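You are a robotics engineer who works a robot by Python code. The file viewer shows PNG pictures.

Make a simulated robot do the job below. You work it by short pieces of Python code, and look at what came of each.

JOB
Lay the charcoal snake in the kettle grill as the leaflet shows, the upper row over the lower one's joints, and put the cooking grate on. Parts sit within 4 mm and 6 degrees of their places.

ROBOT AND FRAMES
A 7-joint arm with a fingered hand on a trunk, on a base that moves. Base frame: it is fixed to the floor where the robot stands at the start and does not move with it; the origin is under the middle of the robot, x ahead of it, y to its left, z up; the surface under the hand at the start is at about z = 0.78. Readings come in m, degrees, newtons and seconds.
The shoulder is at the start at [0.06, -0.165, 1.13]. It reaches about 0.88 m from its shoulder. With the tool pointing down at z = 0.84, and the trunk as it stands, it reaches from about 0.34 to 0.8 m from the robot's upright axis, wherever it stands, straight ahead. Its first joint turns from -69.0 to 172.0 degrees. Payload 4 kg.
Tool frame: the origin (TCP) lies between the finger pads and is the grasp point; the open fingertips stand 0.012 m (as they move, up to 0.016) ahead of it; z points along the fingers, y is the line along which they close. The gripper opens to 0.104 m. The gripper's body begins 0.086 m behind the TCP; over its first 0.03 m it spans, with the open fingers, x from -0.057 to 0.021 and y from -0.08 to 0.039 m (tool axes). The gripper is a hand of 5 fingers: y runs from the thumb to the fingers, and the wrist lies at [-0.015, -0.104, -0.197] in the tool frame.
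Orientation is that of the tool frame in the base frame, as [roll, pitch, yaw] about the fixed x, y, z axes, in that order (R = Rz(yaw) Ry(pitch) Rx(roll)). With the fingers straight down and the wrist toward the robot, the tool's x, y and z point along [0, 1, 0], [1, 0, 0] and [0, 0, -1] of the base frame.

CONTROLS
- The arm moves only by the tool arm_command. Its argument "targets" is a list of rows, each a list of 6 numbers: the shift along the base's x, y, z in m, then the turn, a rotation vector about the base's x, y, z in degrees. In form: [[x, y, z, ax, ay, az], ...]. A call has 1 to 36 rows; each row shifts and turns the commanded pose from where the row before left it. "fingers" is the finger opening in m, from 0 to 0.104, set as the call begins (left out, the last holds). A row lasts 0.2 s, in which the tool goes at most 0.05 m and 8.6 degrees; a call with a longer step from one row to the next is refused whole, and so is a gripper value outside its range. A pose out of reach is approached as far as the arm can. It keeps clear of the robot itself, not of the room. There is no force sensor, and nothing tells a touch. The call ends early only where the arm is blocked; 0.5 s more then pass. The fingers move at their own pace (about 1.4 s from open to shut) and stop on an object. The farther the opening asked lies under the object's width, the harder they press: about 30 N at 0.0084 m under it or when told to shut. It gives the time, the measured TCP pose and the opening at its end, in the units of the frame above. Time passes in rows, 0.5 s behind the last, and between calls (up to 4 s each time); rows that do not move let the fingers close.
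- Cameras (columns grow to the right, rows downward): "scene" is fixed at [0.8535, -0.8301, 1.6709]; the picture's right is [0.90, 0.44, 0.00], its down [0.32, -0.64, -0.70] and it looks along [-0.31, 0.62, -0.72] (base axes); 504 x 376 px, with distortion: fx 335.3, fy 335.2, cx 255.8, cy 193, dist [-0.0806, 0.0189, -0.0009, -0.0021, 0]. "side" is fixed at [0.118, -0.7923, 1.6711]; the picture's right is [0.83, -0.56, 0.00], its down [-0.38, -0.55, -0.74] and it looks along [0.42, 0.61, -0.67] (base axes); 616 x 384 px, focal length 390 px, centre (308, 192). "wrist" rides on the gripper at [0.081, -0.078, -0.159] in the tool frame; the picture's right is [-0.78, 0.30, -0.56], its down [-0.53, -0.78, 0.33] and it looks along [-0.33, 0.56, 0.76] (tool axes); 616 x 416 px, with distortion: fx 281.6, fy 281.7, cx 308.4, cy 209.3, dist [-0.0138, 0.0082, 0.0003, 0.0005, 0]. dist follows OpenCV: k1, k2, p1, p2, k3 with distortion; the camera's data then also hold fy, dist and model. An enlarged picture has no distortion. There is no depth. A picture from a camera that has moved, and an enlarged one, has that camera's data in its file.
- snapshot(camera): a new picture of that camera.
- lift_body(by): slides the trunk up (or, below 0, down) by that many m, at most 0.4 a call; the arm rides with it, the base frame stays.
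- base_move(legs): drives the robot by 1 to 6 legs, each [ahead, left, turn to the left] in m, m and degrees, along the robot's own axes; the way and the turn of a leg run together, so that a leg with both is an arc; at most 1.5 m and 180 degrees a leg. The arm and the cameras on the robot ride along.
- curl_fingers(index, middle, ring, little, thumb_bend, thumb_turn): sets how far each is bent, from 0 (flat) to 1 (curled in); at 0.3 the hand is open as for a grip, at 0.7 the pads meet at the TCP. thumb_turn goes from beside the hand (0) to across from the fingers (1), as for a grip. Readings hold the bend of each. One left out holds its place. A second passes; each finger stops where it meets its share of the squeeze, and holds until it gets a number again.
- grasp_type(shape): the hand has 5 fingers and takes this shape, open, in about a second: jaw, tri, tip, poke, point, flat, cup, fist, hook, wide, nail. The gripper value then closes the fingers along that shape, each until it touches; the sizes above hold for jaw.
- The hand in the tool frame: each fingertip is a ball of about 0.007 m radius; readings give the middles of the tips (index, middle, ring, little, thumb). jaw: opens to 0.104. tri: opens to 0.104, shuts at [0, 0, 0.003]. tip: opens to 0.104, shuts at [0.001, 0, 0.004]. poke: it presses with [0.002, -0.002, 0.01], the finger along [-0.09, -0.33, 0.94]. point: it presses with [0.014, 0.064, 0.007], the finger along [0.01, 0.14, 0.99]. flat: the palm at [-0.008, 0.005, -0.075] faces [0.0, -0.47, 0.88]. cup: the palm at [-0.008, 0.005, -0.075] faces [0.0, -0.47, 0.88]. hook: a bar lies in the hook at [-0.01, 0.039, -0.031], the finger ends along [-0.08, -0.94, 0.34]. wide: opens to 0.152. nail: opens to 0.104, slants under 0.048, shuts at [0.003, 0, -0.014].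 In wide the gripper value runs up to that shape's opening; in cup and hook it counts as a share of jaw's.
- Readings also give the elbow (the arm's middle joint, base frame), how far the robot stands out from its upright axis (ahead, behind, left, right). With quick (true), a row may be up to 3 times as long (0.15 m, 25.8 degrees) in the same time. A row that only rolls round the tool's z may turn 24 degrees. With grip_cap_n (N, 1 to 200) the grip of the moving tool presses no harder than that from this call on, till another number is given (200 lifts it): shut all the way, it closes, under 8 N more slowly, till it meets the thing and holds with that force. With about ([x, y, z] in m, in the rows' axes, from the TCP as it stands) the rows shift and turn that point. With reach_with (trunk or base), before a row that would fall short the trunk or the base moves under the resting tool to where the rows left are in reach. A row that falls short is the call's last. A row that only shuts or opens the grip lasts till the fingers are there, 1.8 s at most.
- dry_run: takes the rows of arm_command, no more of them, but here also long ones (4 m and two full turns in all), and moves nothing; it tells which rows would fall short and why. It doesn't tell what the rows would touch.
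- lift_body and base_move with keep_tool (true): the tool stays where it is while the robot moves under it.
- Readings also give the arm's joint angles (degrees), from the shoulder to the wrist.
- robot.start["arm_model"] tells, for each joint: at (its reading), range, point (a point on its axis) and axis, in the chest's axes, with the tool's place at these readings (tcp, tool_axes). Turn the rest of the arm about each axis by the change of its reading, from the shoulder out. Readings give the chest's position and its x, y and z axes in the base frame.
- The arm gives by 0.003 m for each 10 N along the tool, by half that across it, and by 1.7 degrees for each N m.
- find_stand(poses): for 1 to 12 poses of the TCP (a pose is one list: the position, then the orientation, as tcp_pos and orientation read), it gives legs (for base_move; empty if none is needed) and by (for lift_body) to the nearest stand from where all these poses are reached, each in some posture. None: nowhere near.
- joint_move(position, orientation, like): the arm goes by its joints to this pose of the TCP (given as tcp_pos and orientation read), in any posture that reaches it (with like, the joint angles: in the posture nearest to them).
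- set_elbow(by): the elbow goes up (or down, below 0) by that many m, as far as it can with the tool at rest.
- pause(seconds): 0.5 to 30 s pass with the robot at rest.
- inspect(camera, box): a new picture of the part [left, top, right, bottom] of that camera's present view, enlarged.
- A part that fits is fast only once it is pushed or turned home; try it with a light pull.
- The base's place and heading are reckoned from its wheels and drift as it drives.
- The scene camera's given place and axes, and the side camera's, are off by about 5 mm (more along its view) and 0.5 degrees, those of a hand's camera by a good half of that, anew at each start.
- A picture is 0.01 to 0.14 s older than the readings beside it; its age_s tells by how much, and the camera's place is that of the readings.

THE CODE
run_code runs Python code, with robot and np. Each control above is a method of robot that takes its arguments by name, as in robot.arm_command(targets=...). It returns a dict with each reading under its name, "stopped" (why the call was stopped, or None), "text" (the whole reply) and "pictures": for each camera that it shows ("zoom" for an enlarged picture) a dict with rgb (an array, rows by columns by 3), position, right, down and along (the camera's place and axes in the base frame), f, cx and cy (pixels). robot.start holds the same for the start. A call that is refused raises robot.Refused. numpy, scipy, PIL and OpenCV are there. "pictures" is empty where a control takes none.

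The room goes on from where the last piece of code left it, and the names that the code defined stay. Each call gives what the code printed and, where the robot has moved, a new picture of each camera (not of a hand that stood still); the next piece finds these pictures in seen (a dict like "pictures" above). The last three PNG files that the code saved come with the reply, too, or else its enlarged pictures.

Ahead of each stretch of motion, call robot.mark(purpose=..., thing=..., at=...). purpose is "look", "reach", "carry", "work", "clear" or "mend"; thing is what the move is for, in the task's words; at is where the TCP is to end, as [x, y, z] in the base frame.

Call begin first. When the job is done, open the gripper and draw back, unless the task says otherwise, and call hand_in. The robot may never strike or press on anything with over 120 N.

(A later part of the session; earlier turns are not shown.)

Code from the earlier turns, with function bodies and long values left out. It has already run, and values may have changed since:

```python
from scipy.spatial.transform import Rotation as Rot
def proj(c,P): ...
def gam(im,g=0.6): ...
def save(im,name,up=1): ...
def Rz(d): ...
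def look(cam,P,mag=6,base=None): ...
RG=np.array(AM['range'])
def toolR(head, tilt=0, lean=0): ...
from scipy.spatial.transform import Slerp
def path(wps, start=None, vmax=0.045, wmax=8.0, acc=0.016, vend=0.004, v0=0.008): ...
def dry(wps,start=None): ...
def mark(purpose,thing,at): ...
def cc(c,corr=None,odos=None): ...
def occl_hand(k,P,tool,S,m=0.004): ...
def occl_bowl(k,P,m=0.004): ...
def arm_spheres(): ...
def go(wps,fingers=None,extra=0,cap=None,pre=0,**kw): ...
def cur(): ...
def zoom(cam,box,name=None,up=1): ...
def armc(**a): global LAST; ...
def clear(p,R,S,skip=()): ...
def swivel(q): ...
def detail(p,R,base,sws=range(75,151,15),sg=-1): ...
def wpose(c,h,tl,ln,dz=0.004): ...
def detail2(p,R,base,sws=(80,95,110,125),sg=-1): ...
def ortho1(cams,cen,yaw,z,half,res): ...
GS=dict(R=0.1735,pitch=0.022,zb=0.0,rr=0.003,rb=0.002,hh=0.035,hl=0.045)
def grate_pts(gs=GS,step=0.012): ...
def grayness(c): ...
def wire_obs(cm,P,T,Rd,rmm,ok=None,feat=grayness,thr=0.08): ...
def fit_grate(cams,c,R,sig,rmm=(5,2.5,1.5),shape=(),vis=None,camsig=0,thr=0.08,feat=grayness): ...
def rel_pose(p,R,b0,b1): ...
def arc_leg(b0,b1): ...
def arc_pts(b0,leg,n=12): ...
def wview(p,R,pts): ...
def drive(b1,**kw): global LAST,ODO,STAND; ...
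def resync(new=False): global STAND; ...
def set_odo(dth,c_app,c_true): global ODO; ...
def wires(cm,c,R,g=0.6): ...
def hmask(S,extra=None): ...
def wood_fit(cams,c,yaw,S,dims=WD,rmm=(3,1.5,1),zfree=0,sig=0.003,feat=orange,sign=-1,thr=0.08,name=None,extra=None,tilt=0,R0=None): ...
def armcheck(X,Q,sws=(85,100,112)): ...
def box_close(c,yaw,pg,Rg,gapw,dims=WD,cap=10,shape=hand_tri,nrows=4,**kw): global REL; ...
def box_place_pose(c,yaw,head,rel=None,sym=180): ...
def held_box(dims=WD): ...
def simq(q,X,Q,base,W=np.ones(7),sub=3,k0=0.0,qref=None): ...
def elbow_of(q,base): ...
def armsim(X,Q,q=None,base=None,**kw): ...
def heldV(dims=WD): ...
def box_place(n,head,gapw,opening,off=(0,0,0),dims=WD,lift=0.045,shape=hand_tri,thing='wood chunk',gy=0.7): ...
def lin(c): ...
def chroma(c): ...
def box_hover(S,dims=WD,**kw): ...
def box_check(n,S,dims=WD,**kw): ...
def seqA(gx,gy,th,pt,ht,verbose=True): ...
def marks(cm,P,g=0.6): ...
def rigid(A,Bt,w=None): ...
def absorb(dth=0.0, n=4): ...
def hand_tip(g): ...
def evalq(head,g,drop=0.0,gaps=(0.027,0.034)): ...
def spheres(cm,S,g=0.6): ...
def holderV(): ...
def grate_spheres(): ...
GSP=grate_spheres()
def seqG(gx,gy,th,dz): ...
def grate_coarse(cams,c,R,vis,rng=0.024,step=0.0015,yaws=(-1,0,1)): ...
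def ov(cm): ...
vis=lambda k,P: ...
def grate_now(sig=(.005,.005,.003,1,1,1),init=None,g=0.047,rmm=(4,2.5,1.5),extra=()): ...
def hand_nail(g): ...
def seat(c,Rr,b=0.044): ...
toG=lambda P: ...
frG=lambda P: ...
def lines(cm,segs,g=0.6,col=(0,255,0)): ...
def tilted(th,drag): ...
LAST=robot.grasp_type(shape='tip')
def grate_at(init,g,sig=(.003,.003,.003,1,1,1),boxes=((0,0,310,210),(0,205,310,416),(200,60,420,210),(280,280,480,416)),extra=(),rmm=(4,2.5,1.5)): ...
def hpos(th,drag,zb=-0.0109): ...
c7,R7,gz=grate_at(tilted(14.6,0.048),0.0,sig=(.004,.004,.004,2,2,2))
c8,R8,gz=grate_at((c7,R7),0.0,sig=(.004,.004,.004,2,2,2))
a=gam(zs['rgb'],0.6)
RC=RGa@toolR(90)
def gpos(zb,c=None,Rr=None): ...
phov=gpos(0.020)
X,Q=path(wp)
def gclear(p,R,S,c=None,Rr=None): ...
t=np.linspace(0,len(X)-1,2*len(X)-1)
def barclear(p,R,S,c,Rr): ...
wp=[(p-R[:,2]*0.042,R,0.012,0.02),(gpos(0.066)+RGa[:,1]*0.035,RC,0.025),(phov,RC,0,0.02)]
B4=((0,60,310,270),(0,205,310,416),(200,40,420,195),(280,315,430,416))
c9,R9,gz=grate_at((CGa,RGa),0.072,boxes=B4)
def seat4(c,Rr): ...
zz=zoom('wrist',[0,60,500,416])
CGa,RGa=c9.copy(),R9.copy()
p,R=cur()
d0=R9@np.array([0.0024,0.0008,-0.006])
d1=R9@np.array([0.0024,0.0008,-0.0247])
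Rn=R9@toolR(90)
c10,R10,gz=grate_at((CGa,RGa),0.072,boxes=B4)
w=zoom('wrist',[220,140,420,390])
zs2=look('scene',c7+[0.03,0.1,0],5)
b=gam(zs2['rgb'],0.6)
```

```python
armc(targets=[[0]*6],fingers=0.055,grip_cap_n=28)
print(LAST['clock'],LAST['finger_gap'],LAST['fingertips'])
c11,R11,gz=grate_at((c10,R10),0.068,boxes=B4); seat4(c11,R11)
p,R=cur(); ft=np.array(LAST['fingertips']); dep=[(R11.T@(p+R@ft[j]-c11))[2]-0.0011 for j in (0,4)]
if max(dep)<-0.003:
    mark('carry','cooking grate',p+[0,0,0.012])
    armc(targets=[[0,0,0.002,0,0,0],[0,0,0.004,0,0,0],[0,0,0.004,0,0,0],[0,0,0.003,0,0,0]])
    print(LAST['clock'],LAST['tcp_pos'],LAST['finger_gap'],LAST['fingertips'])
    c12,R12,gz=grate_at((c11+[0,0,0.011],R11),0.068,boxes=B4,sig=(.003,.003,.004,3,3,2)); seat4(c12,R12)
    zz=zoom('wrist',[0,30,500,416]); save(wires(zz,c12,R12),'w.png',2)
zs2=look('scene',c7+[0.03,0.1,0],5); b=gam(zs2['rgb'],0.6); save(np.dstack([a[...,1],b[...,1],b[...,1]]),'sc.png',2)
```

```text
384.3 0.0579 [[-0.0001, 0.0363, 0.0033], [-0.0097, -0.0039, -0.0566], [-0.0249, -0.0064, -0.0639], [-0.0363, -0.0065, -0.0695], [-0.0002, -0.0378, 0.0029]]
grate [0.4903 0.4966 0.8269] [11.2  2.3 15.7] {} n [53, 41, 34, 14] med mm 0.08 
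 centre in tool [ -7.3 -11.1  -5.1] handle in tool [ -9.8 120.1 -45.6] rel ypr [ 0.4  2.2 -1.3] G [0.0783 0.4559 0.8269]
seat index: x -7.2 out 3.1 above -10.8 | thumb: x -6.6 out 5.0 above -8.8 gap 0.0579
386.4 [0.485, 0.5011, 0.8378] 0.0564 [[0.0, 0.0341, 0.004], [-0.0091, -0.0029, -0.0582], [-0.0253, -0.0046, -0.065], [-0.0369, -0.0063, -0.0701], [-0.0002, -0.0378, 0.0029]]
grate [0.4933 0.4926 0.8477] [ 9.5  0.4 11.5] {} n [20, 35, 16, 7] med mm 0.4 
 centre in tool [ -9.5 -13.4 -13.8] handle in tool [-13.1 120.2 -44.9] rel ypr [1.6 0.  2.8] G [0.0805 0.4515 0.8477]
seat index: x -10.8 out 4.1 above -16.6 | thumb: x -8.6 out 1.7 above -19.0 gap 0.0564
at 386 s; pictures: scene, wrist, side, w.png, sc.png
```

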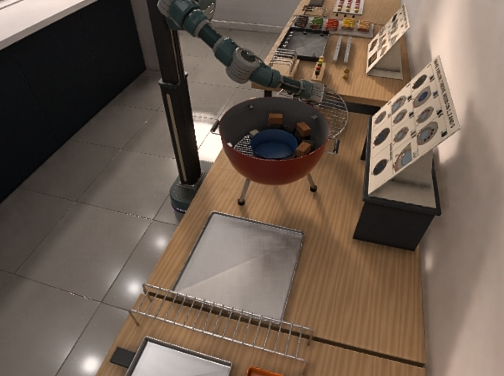

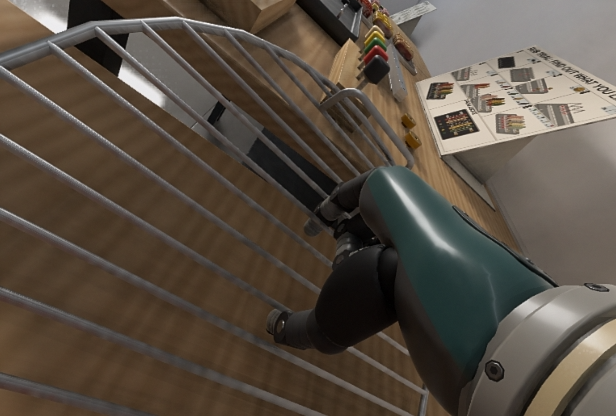

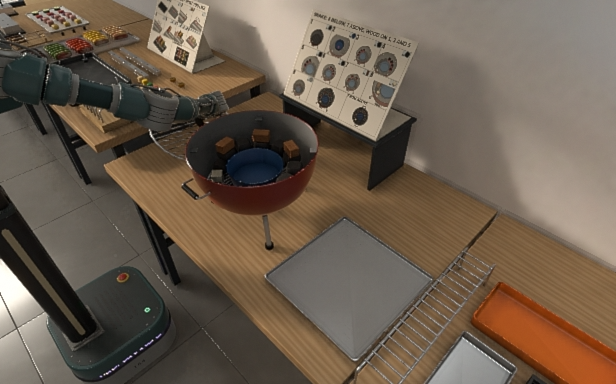

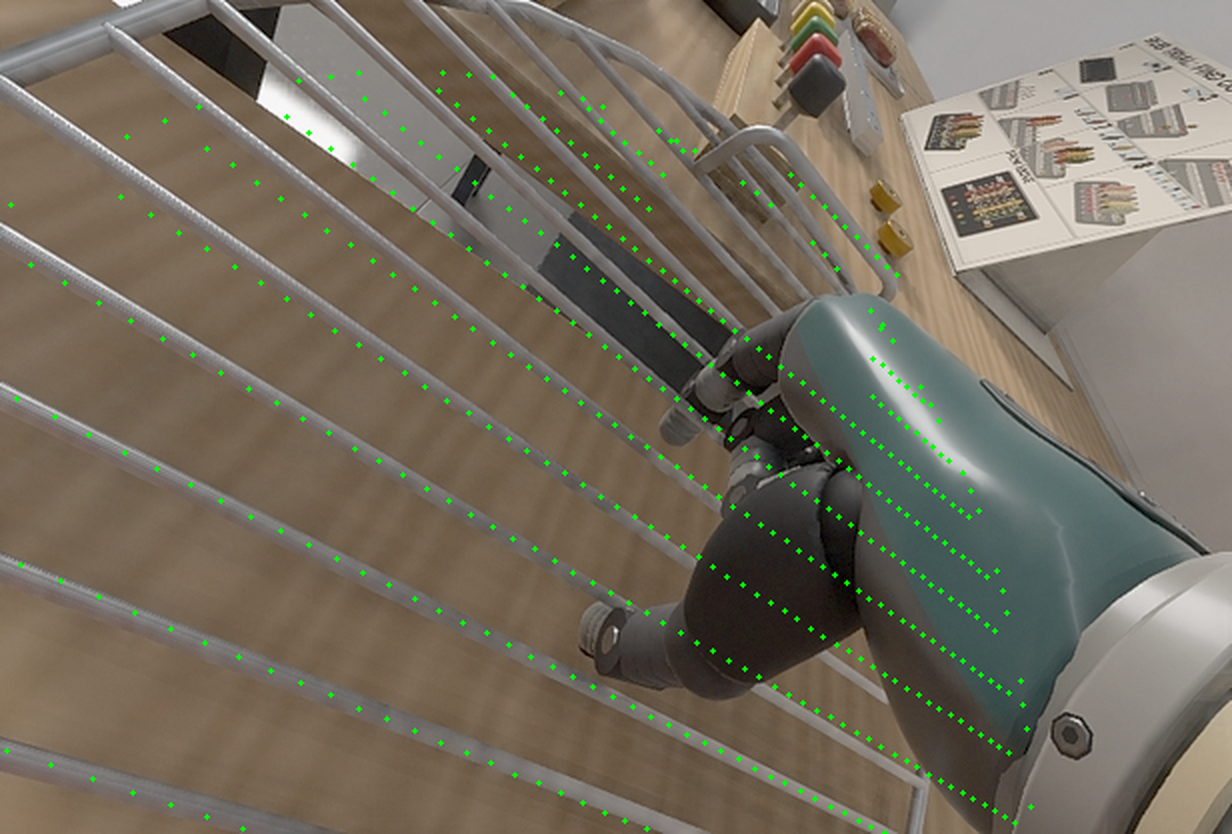

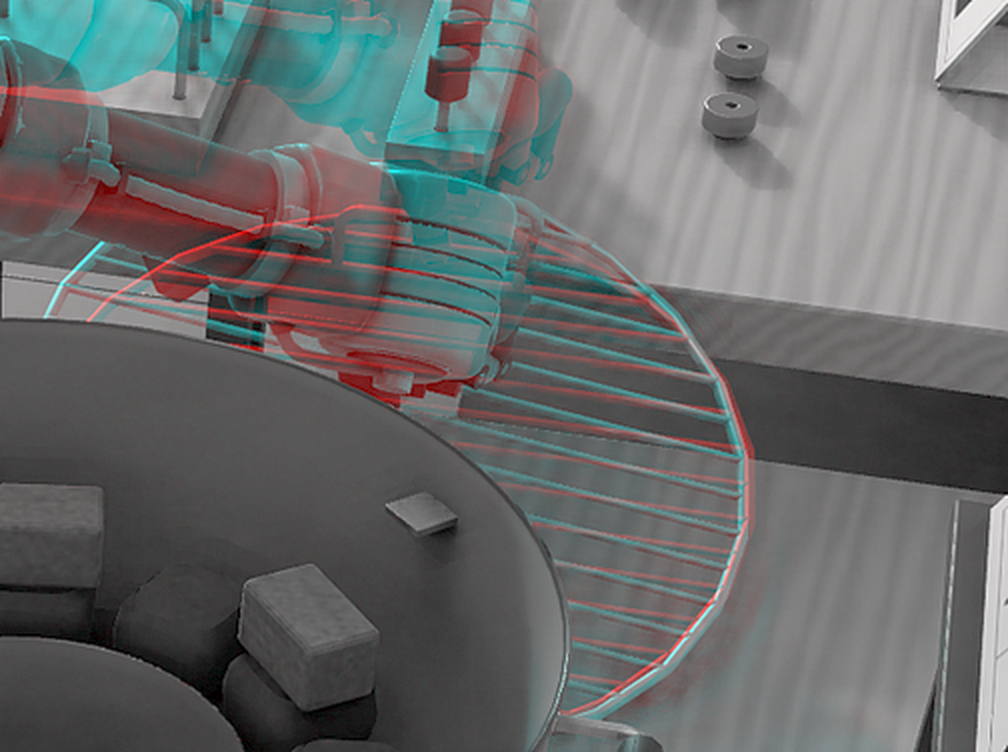

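```python
def grate_search(c,Rr,g,boxes=B4,extra=(),pitches=np.arange(-4,24,1.),rolls=(-2,-1,0,1,2),dzs=np.arange(-0.006,0.0061,0.002),dxs=np.arange(-0.012,0.0121,0.004)):
    gz=[zoom('wrist',b) for b in boxes]+list(extra); Sn=np.vstack([hand_tip(g),arm_spheres()]); tool=cur()
    vis=lambda k,P:~occl_hand(k,P,tool,Sn,0.004)&(~occl_bowl(k,P,0.004))
    P,T,Rd,K=grate_pts(GS,0.02); gs=[grayness(cm) for cm in gz]; ks=[cc(cm) for cm in gz]; res=[]
    for pt in pitches:
        R0=Rr@Rot.from_euler('y',pt,degrees=True).as_matrix(); oks=[vis(k,P@R0.T+c) for k in ks]
        for rl in rolls:
            R1=R0@Rot.from_euler('x',rl,degrees=True).as_matrix(); W_=P@R1.T+c
            for dz in dzs:
                for dx in dxs:
                    d=R1@np.array([dx,0,dz]); s=n=0
                    for k,g_,ok in zip(ks,gs,oks):
                        uv=proj(k,W_[ok]+d); m=(uv[:,0]>1)&(uv[:,0]<g_.shape[1]-1)&(uv[:,1]>1)&(uv[:,1]<g_.shape[0]-1); w=np.where(K==0,3,1.)[ok][m]; s+=(g_[uv[m,1].astype(int),uv[m,0].astype(int)]*w).sum(); n+=w.sum()
                    res.append((s/n,pt,rl,dz,dx,c+d,R1))
    res.sort(key=lambda r:-r[0]); print([tuple(np.round(r[:5],3)) for r in res[:4]]); return res[0][5],res[0][6]
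ci,Ri=grate_search(c11+[0,0,0.013],R11,0.06)
ex=[look('scene',c11+[0.03,0.05,0],4.5),look('side',c11+[-0.05,0,0],4.5)]
c12,R12,gz=grate_at((ci,Ri),0.06,boxes=B4+((0,0,310,120),),sig=(.004,.004,.004,3,3,2),extra=ex); seat4(c12,R12)
zz=zoom('wrist',[0,0,500,416]); save(wires(zz,c12,R12),'w.png',2); save(wires(ex[0],c12,R12),'sc.png',2); save(wires(ex[1],c12,R12),'s.png',2)
ang=np.radians(np.arange(0,360,5)); ringW=toG(c12+np.c_[0.173*np.cos(ang),0.173*np.sin(ang),0*ang]@R12.T)
print('lowest',ringW[ringW[:,2].argmin()]); m=ringW[:,1]>0.596; print('over nb',ringW[m][ringW[m][:,2].argmin()])
```

```text
[(np.float64(-0.059), np.float64(6.0), np.float64(2.0), np.float64(0.0), np.float64(-0.012)), (np.float64(-0.062), np.float64(6.0), np.float64(2.0), np.float64(0.0), np.float64(-0.008)), (np.float64(-0.065), np.float64(7.0), np.float64(1.0), np.float64(0.0), np.float64(-0.008)), (np.float64(-0.066), np.float64(7.0), np.float64(2.0), np.float64(-0.002), np.float64(-0.008))]
grate [0.4852 0.495  0.8405] [13.1  8.6 17.2] {} n [44, 41, 41, 19, 40, 64, 48] med mm 0.17 
 centre in tool [ -2.  -11.4  -5.9] handle in tool [ -8.9 118.6 -49.2] rel ypr [ 0.1  8.8 -2.7] G [0.0729 0.4553 0.8405]
seat index: x -0.6 out 1.0 above -13.3 | thumb: x -0.4 out 4.8 above -8.8 gap 0.0564
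lowest [0.1454 0.3089 0.7838]
over nb [0.1581 0.6027 0.8715]
at 386 s; pictures: w.png, sc.png, s.png
```

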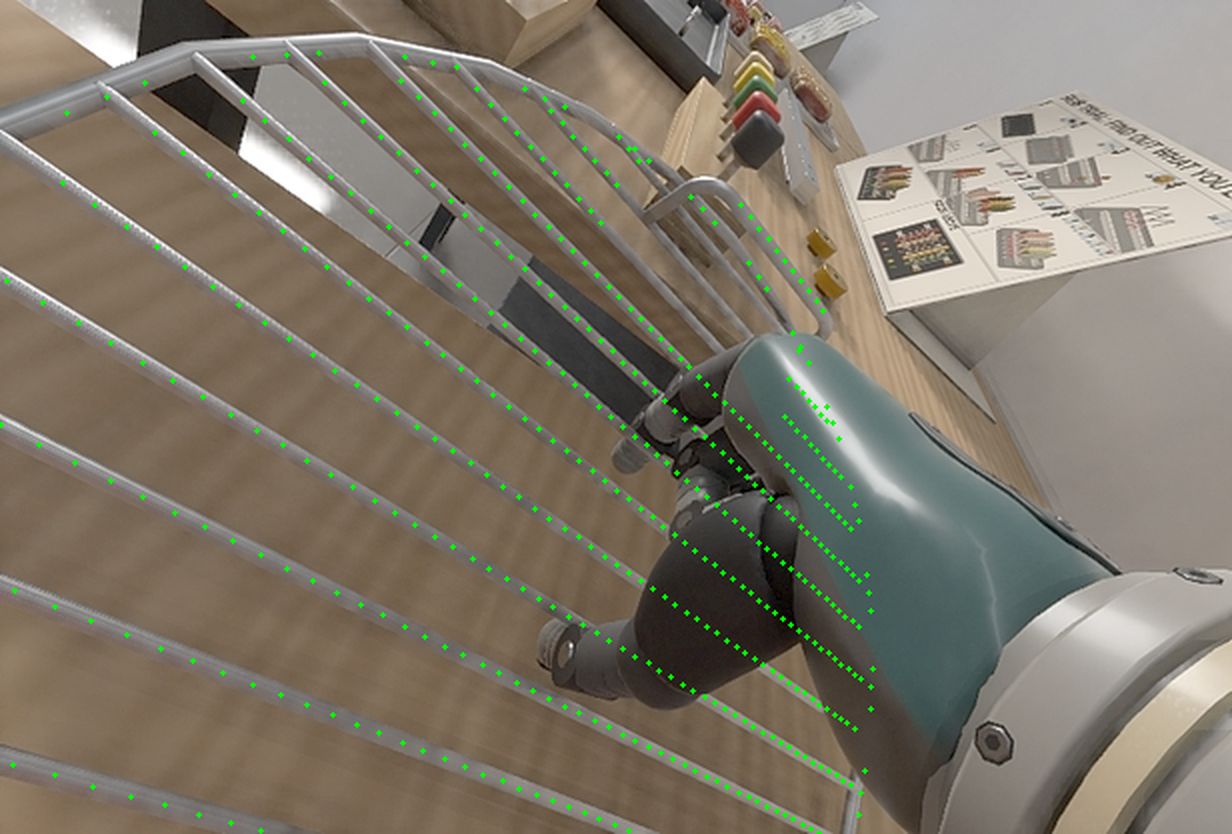

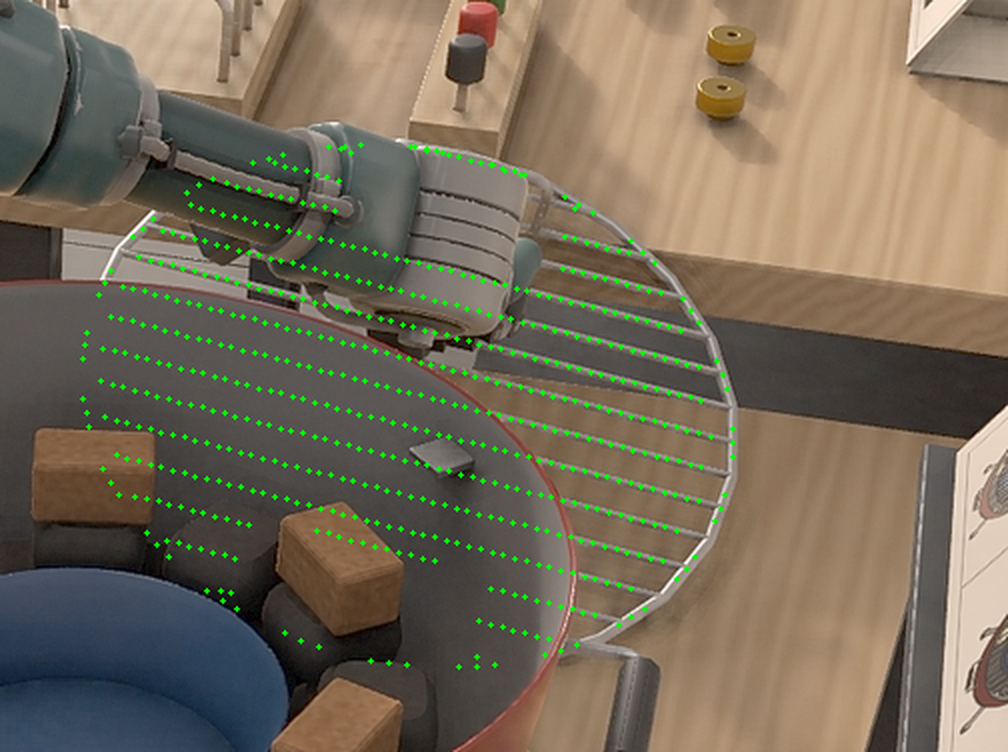

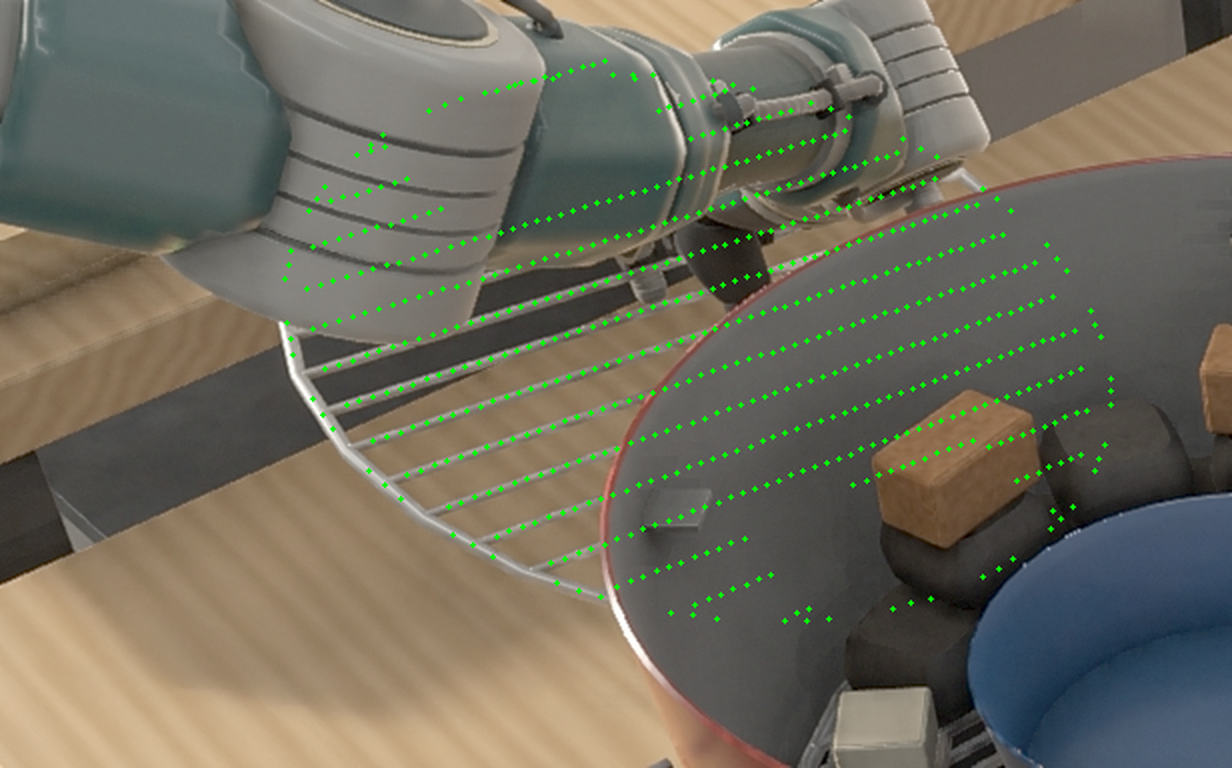

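```python
p,R=cur(); REL=(R.T@(c12-p),R.T@R12)
def tool_for(c,Rr): R_=Rr@REL[1].T; return c-R_@REL[0],R_
def held(): p,R=cur(); return p+R@REL[0],R@REL[1]
Rt=Rz(10.6)@Rot.from_euler('x',15.5,degrees=True).as_matrix(); ct=c12+[0,-0.002,0.006]
pt,Rtt=tool_for(ct,Rt); X,Q=path([(pt,Rtt,0)],wmax=2.5); print(len(X),armsim(X,Q)); print(dry([(pt,Rtt)]))
mark('carry','cooking grate',pt)
go([(pt,Rtt,0)],wmax=2.5)
print(LAST['clock'],LAST['finger_gap'],LAST['fingertips'])
zz=zoom('wrist',[0,0,500,416]); save(wires(zz,*held()),'w.png',2)
ex=[look('scene',c11+[0.03,0.05,0],4.5),look('side',c11+[-0.05,0,0],4.5)]; save(wires(ex[0],*held()),'sc.png',2)
```

```text
8 arm clear 33 at 7, margin 33 (j5), sw 84..85 end 85, q [58.0, 24.0, -88.0, 60.0, 126.0, -39.0, -90.0]
every row is in reach
fingertips at the last pose, as now bent (base frame): [[0.481, 0.533, 0.847], [0.49, 0.484, 0.9], [0.505, 0.483, 0.909], [0.516, 0.482, 0.915], [0.494, 0.463, 0.832]]
388.3 0.057 [[0.0011, 0.0348, 0.0041], [-0.0099, -0.0024, -0.0591], [-0.0253, -0.0046, -0.065], [-0.0369, -0.0063, -0.0701], [0.0005, -0.0382, 0.0028]]
at 388 s; pictures: scene, wrist, side, w.png, sc.png
```

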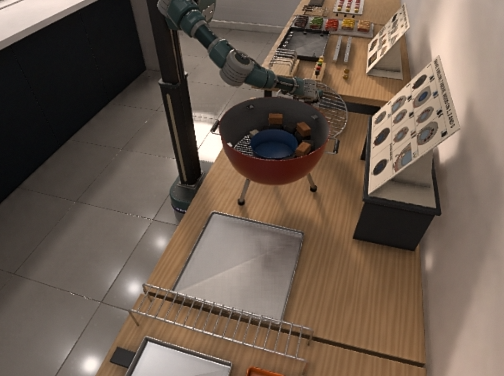

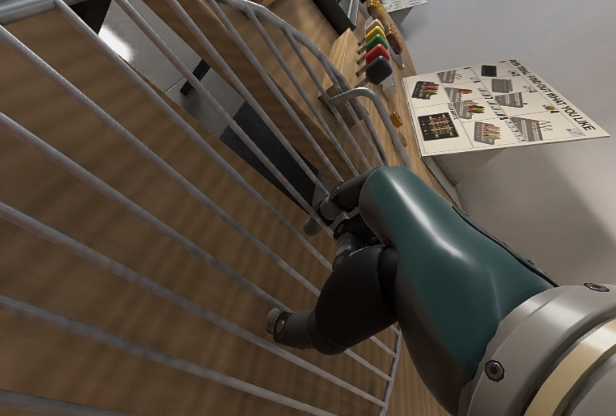

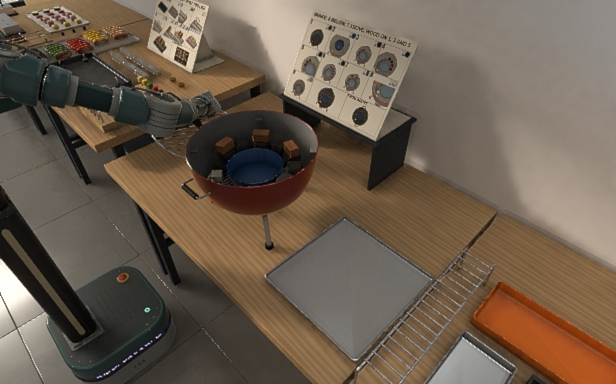

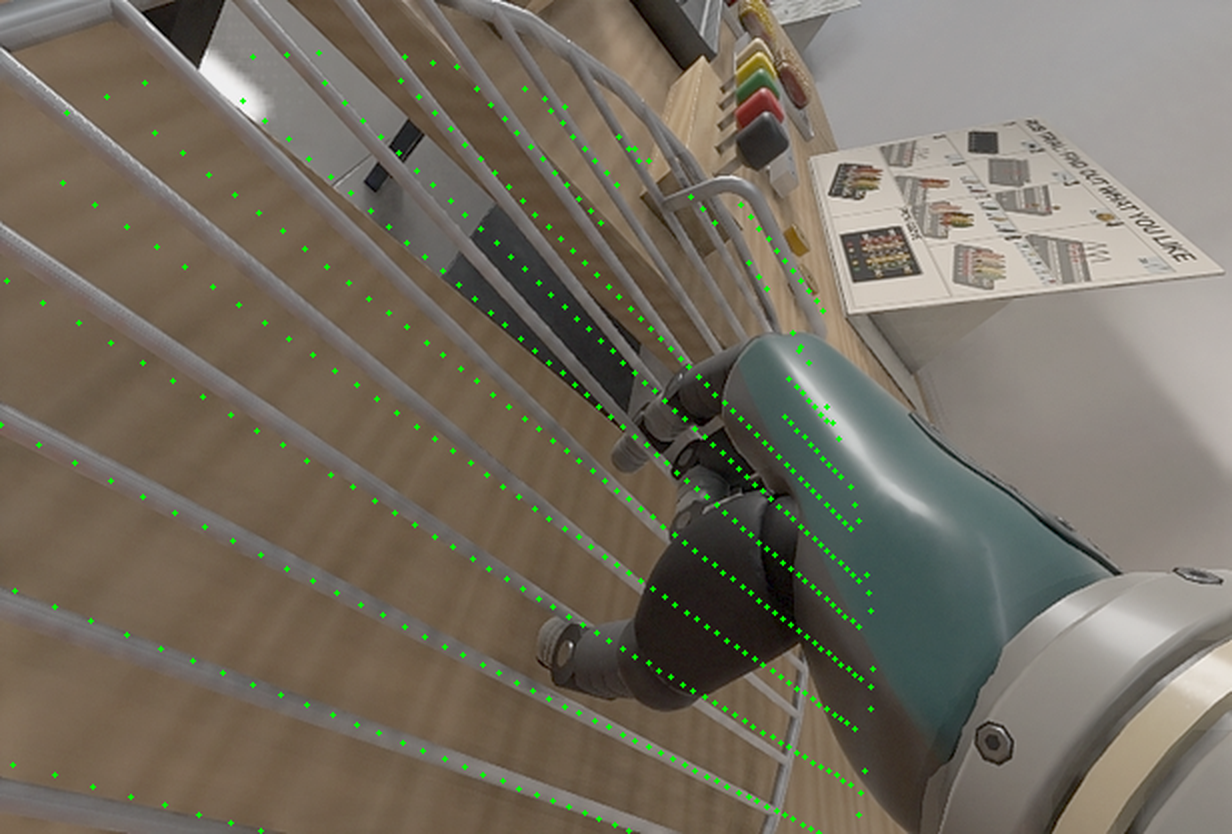

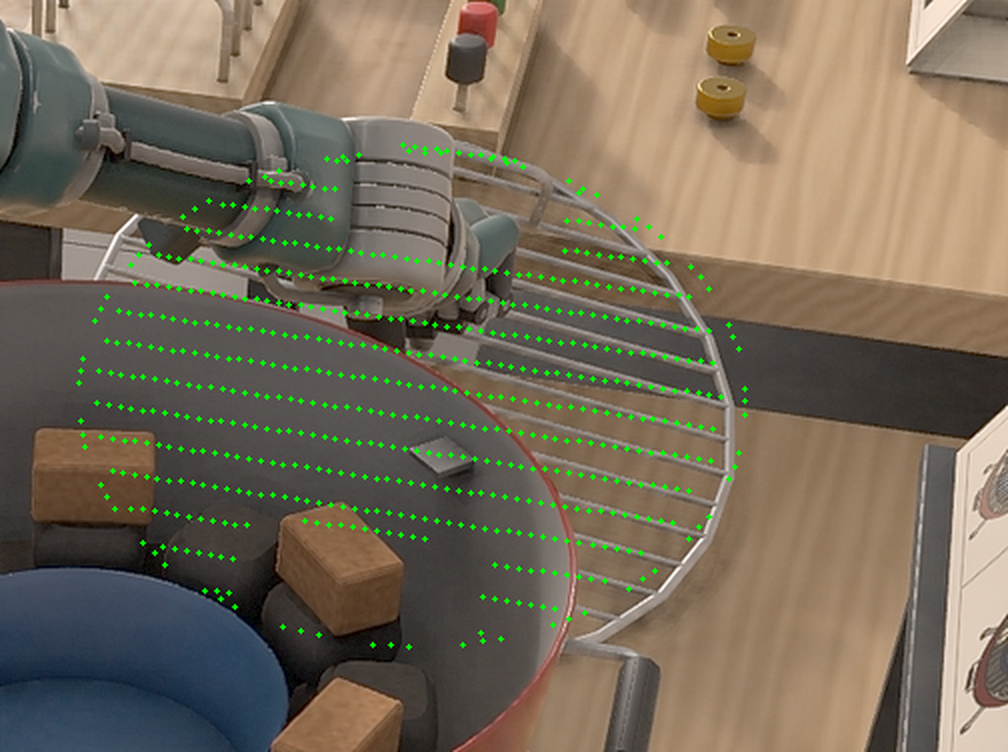

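```python
ex=[look('scene',c11+[0.03,0.05,0],4.5),look('side',c11+[-0.05,0,0],4.5)]
cH,RHd=held(); best=None
for pt_ in (9,10.5,12):
    ci=cH; Ri=RHd@Rot.from_euler('y',pt_,degrees=True).as_matrix()
    c13,R13,gz=grate_at((ci,Ri),0.06,boxes=B4+((0,0,310,120),),sig=(.004,.004,.004,3,3,2),extra=ex)
seat4(c13,R13)
zz=zoom('wrist',[0,0,500,416]); save(wires(zz,c13,R13),'w.png',2); save(wires(ex[0],c13,R13),'sc.png',2)
ringW=toG(c13+np.c_[0.173*np.cos(ang),0.173*np.sin(ang),0*ang]@R13.T)
print('lowest',ringW[ringW[:,2].argmin()]); m=ringW[:,1]>0.596; print('over nb',ringW[m][ringW[m][:,2].argmin()])
print(RG, LAST['bend'])
```

```text
grate [0.4846 0.4942 0.8447] [14.3 10.4 17.5] {} n [37, 40, 42, 23, 37, 63, 31] med mm 0.15 
 centre in tool [ -1.4 -10.7  -3.9] handle in tool [-14.7 118.2 -49.2] rel ypr [-1.3 19.6 -4.6] G [0.0722 0.4546 0.8447]
grate [0.4846 0.4942 0.8447] [14.3 10.4 17.5] {} n [36, 40, 42, 23, 36, 63, 31] med mm 0.15 
 centre in tool [ -1.4 -10.7  -3.9] handle in tool [-14.7 118.2 -49.3] rel ypr [-1.3 19.6 -4.6] G [0.0722 0.4546 0.8447]
grate [0.4846 0.4942 0.8447] [14.3 10.4 17.5] {} n [37, 40, 42, 23, 36, 63, 31] med mm 0.15 
 centre in tool [ -1.4 -10.7  -3.9] handle in tool [-14.6 118.2 -49.3] rel ypr [-1.3 19.6 -4.6] G [0.0722 0.4546 0.8447]
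seat index: x 1.3 out 0.7 above -12.8 | thumb: x -0.1 out 6.0 above -6.0 gap 0.057
lowest [0.1588 0.3173 0.7849]
over nb [0.168  0.5967 0.8687]
[[ -66.  170.]
 [ -23.  147.]
 [-147.  147.]
 [   2.  144.]
 [-164.  164.]
 [-115.  115.]
 [-172.  172.]] [0.48, 1.0, 1.0, 1.0, 0.47, 1.0]
at 388 s; pictures: w.png, sc.png
```

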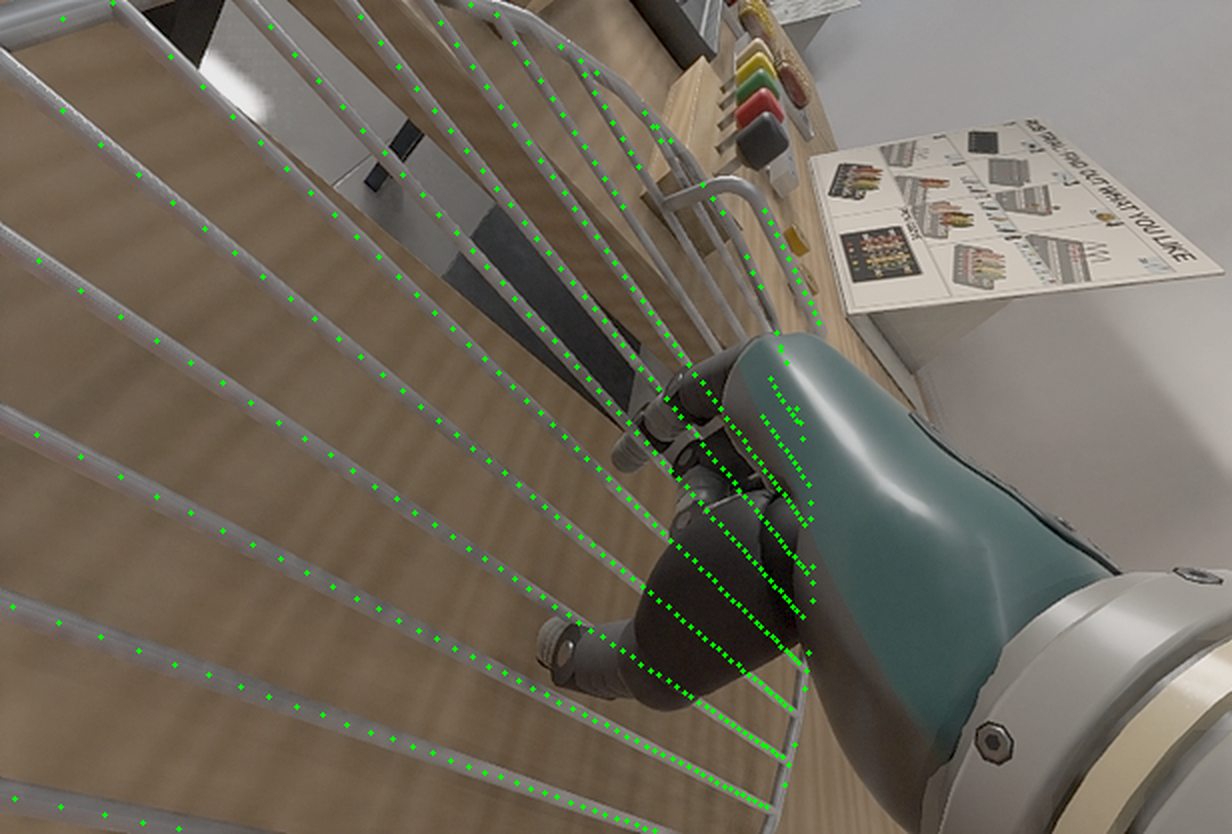

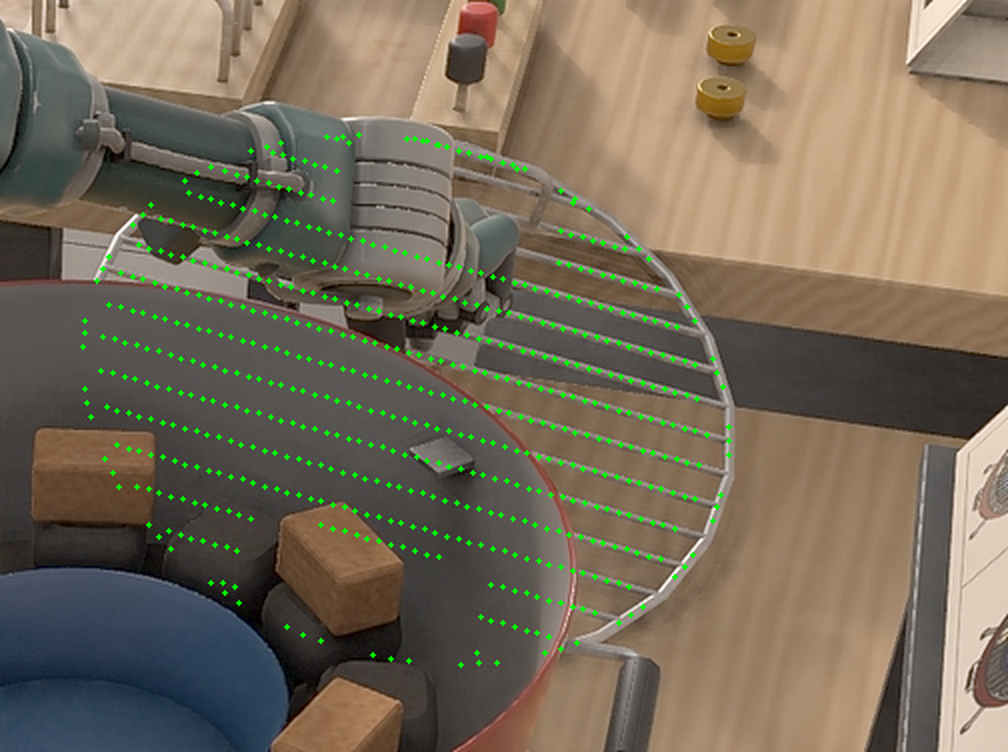

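```python
armc(targets=[[0]*6],fingers=0.0,grip_cap_n=30)
print(LAST['clock'],LAST['tcp_pos'],LAST['finger_gap'],LAST['fingertips'],LAST['bend'])
ex=[look('scene',c11+[0.03,0.05,0],4.5),look('side',c11+[-0.05,0,0],4.5)]
zz=zoom('wrist',[0,0,500,416]); save(wires(zz,c13,R13),'w.png',2); save(wires(ex[0],c13,R13),'sc.png',2)
```

```text
389.1 [0.4864, 0.5, 0.8429] 0.0483 [[-0.001, 0.03, 0.0017], [-0.0087, -0.0034, -0.0582], [-0.0253, -0.0046, -0.065], [-0.0369, -0.0063, -0.0701], [0.0013, -0.0375, 0.0027]] [0.53, 1.0, 1.0, 1.0, 0.52, 1.0]
at 389 s; pictures: scene, wrist, side, w.png, sc.png
```

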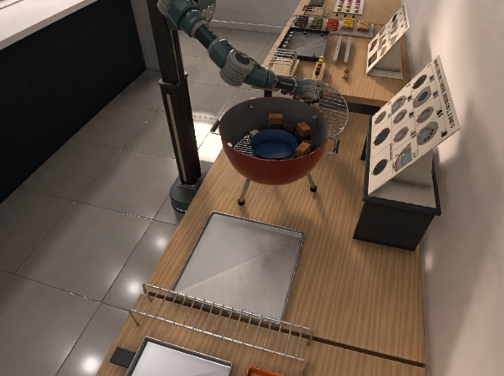

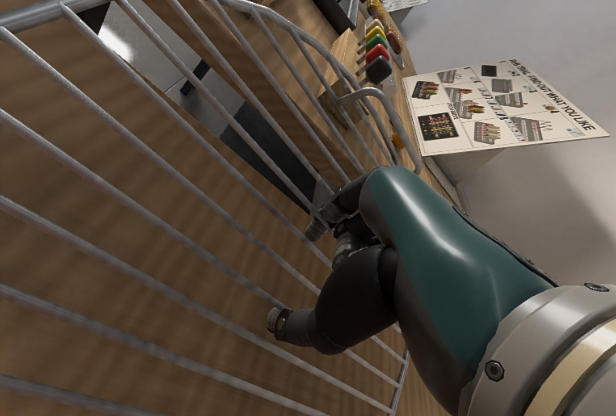

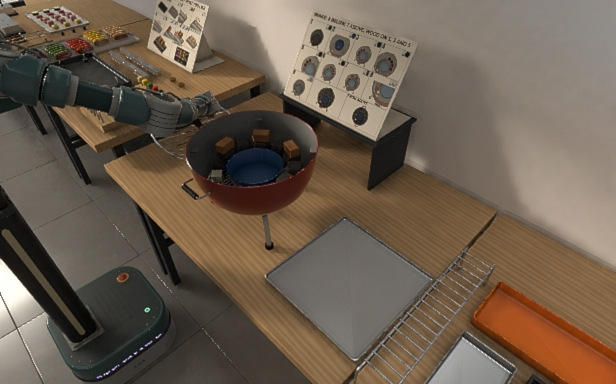

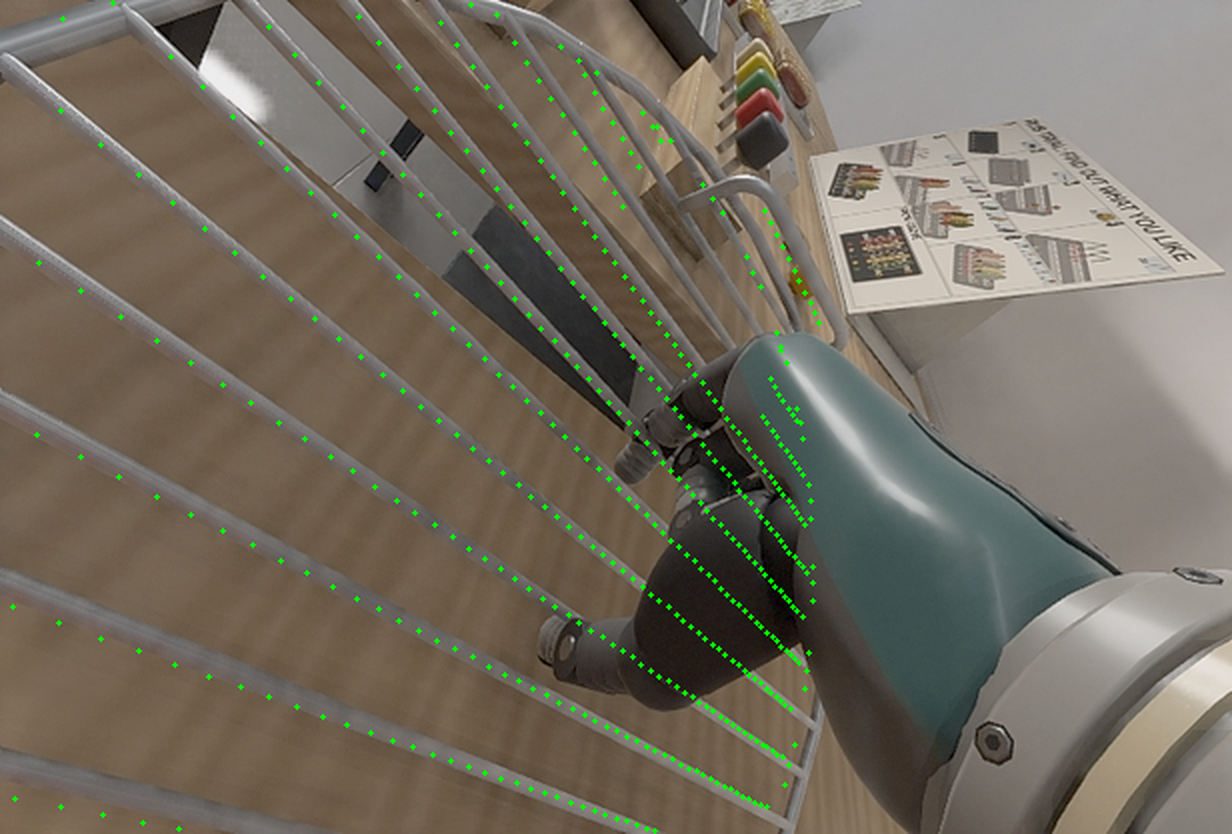

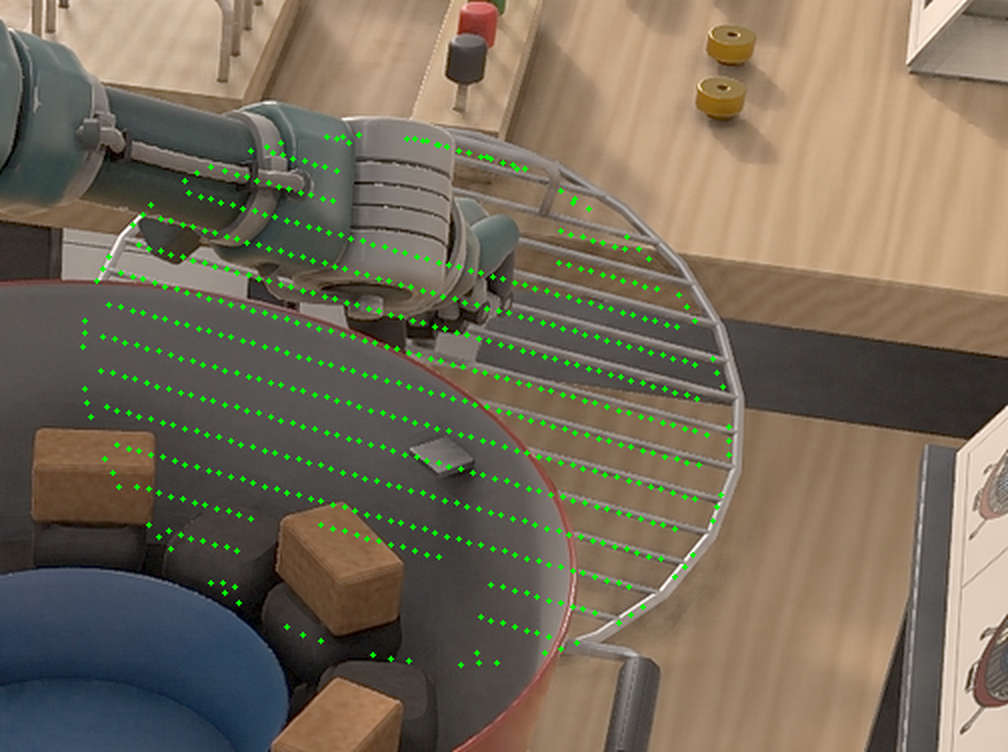

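```python
def refit(c,Rr,g,ex,**kw):
    ci,Ri=grate_search(c,Rr,g,extra=ex,**kw)
    for it in range(2): ci,Ri,gz=grate_at((ci,Ri),g,boxes=B4+((0,0,310,120),),sig=(.004,.004,.004,3,3,2),extra=ex)
    seat4(ci,Ri); return ci,Ri
def lowpts(c,Rr):
    ringW=toG(c+np.c_[0.173*np.cos(ang),0.173*np.sin(ang),0*ang]@Rr.T)
    m=ringW[:,1]>0.596; print('lowest',ringW[ringW[:,2].argmin()],'over nb',ringW[m][ringW[m][:,2].argmin()] if m.any() else None)
c14,R14=refit(c13,R13,0.055,ex,pitches=np.arange(-4,2,1.),rolls=(0,1,2,3,4,5),dzs=np.arange(-0.002,0.0061,0.002),dxs=(-0.003,0,0.003)); lowpts(c14,R14)
zz=zoom('wrist',[0,0,500,416]); save(wires(zz,c14,R14),'w.png',2)
w=zoom('wrist',[240,170,400,370]); save(gam(w['rgb'],0.55),'w2.png',2)
print(robot.snapshot(camera='wrist')['text'][:500])
```

```text
[(np.float64(-0.171), np.float64(-2.0), np.float64(3.0), np.float64(0.002), np.float64(0.0)), (np.float64(-0.176), np.float64(-2.0), np.float64(2.0), np.float64(0.004), np.float64(0.0)), (np.float64(-0.176), np.float64(-2.0), np.float64(3.0), np.float64(0.002), np.float64(0.003)), (np.float64(-0.19), np.float64(-1.0), np.float64(3.0), np.float64(0.002), np.float64(0.003))]
grate [0.4861 0.4939 0.8463] [12.5  8.2 19.8] {} n [38, 39, 41, 27, 36, 73, 28] med mm 0.19 
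 centre in tool [ -3.  -10.9  -5.3] handle in tool [-18.6 115.8 -55.9] rel ypr [ 0.  17.1 -6.8] G [0.0736 0.4541 0.8463]
grate [0.4861 0.4939 0.8464] [12.4  8.2 19.7] {} n [38, 39, 41, 24, 36, 73, 28] med mm 0.19 
 centre in tool [ -3.  -10.9  -5.4] handle in tool [-18.6 115.7 -55.9] rel ypr [ 0.  17.1 -6.8] G [0.0737 0.454  0.8464]
seat index: x 0.1 out -4.2 above -13.3 | thumb: x -1.7 out 5.5 above -6.9 gap 0.0483
lowest [0.1438 0.3089 0.7836] over nb [0.1613 0.5983 0.8842]
taken
at 389 s; pictures: w.png, w2.png
```

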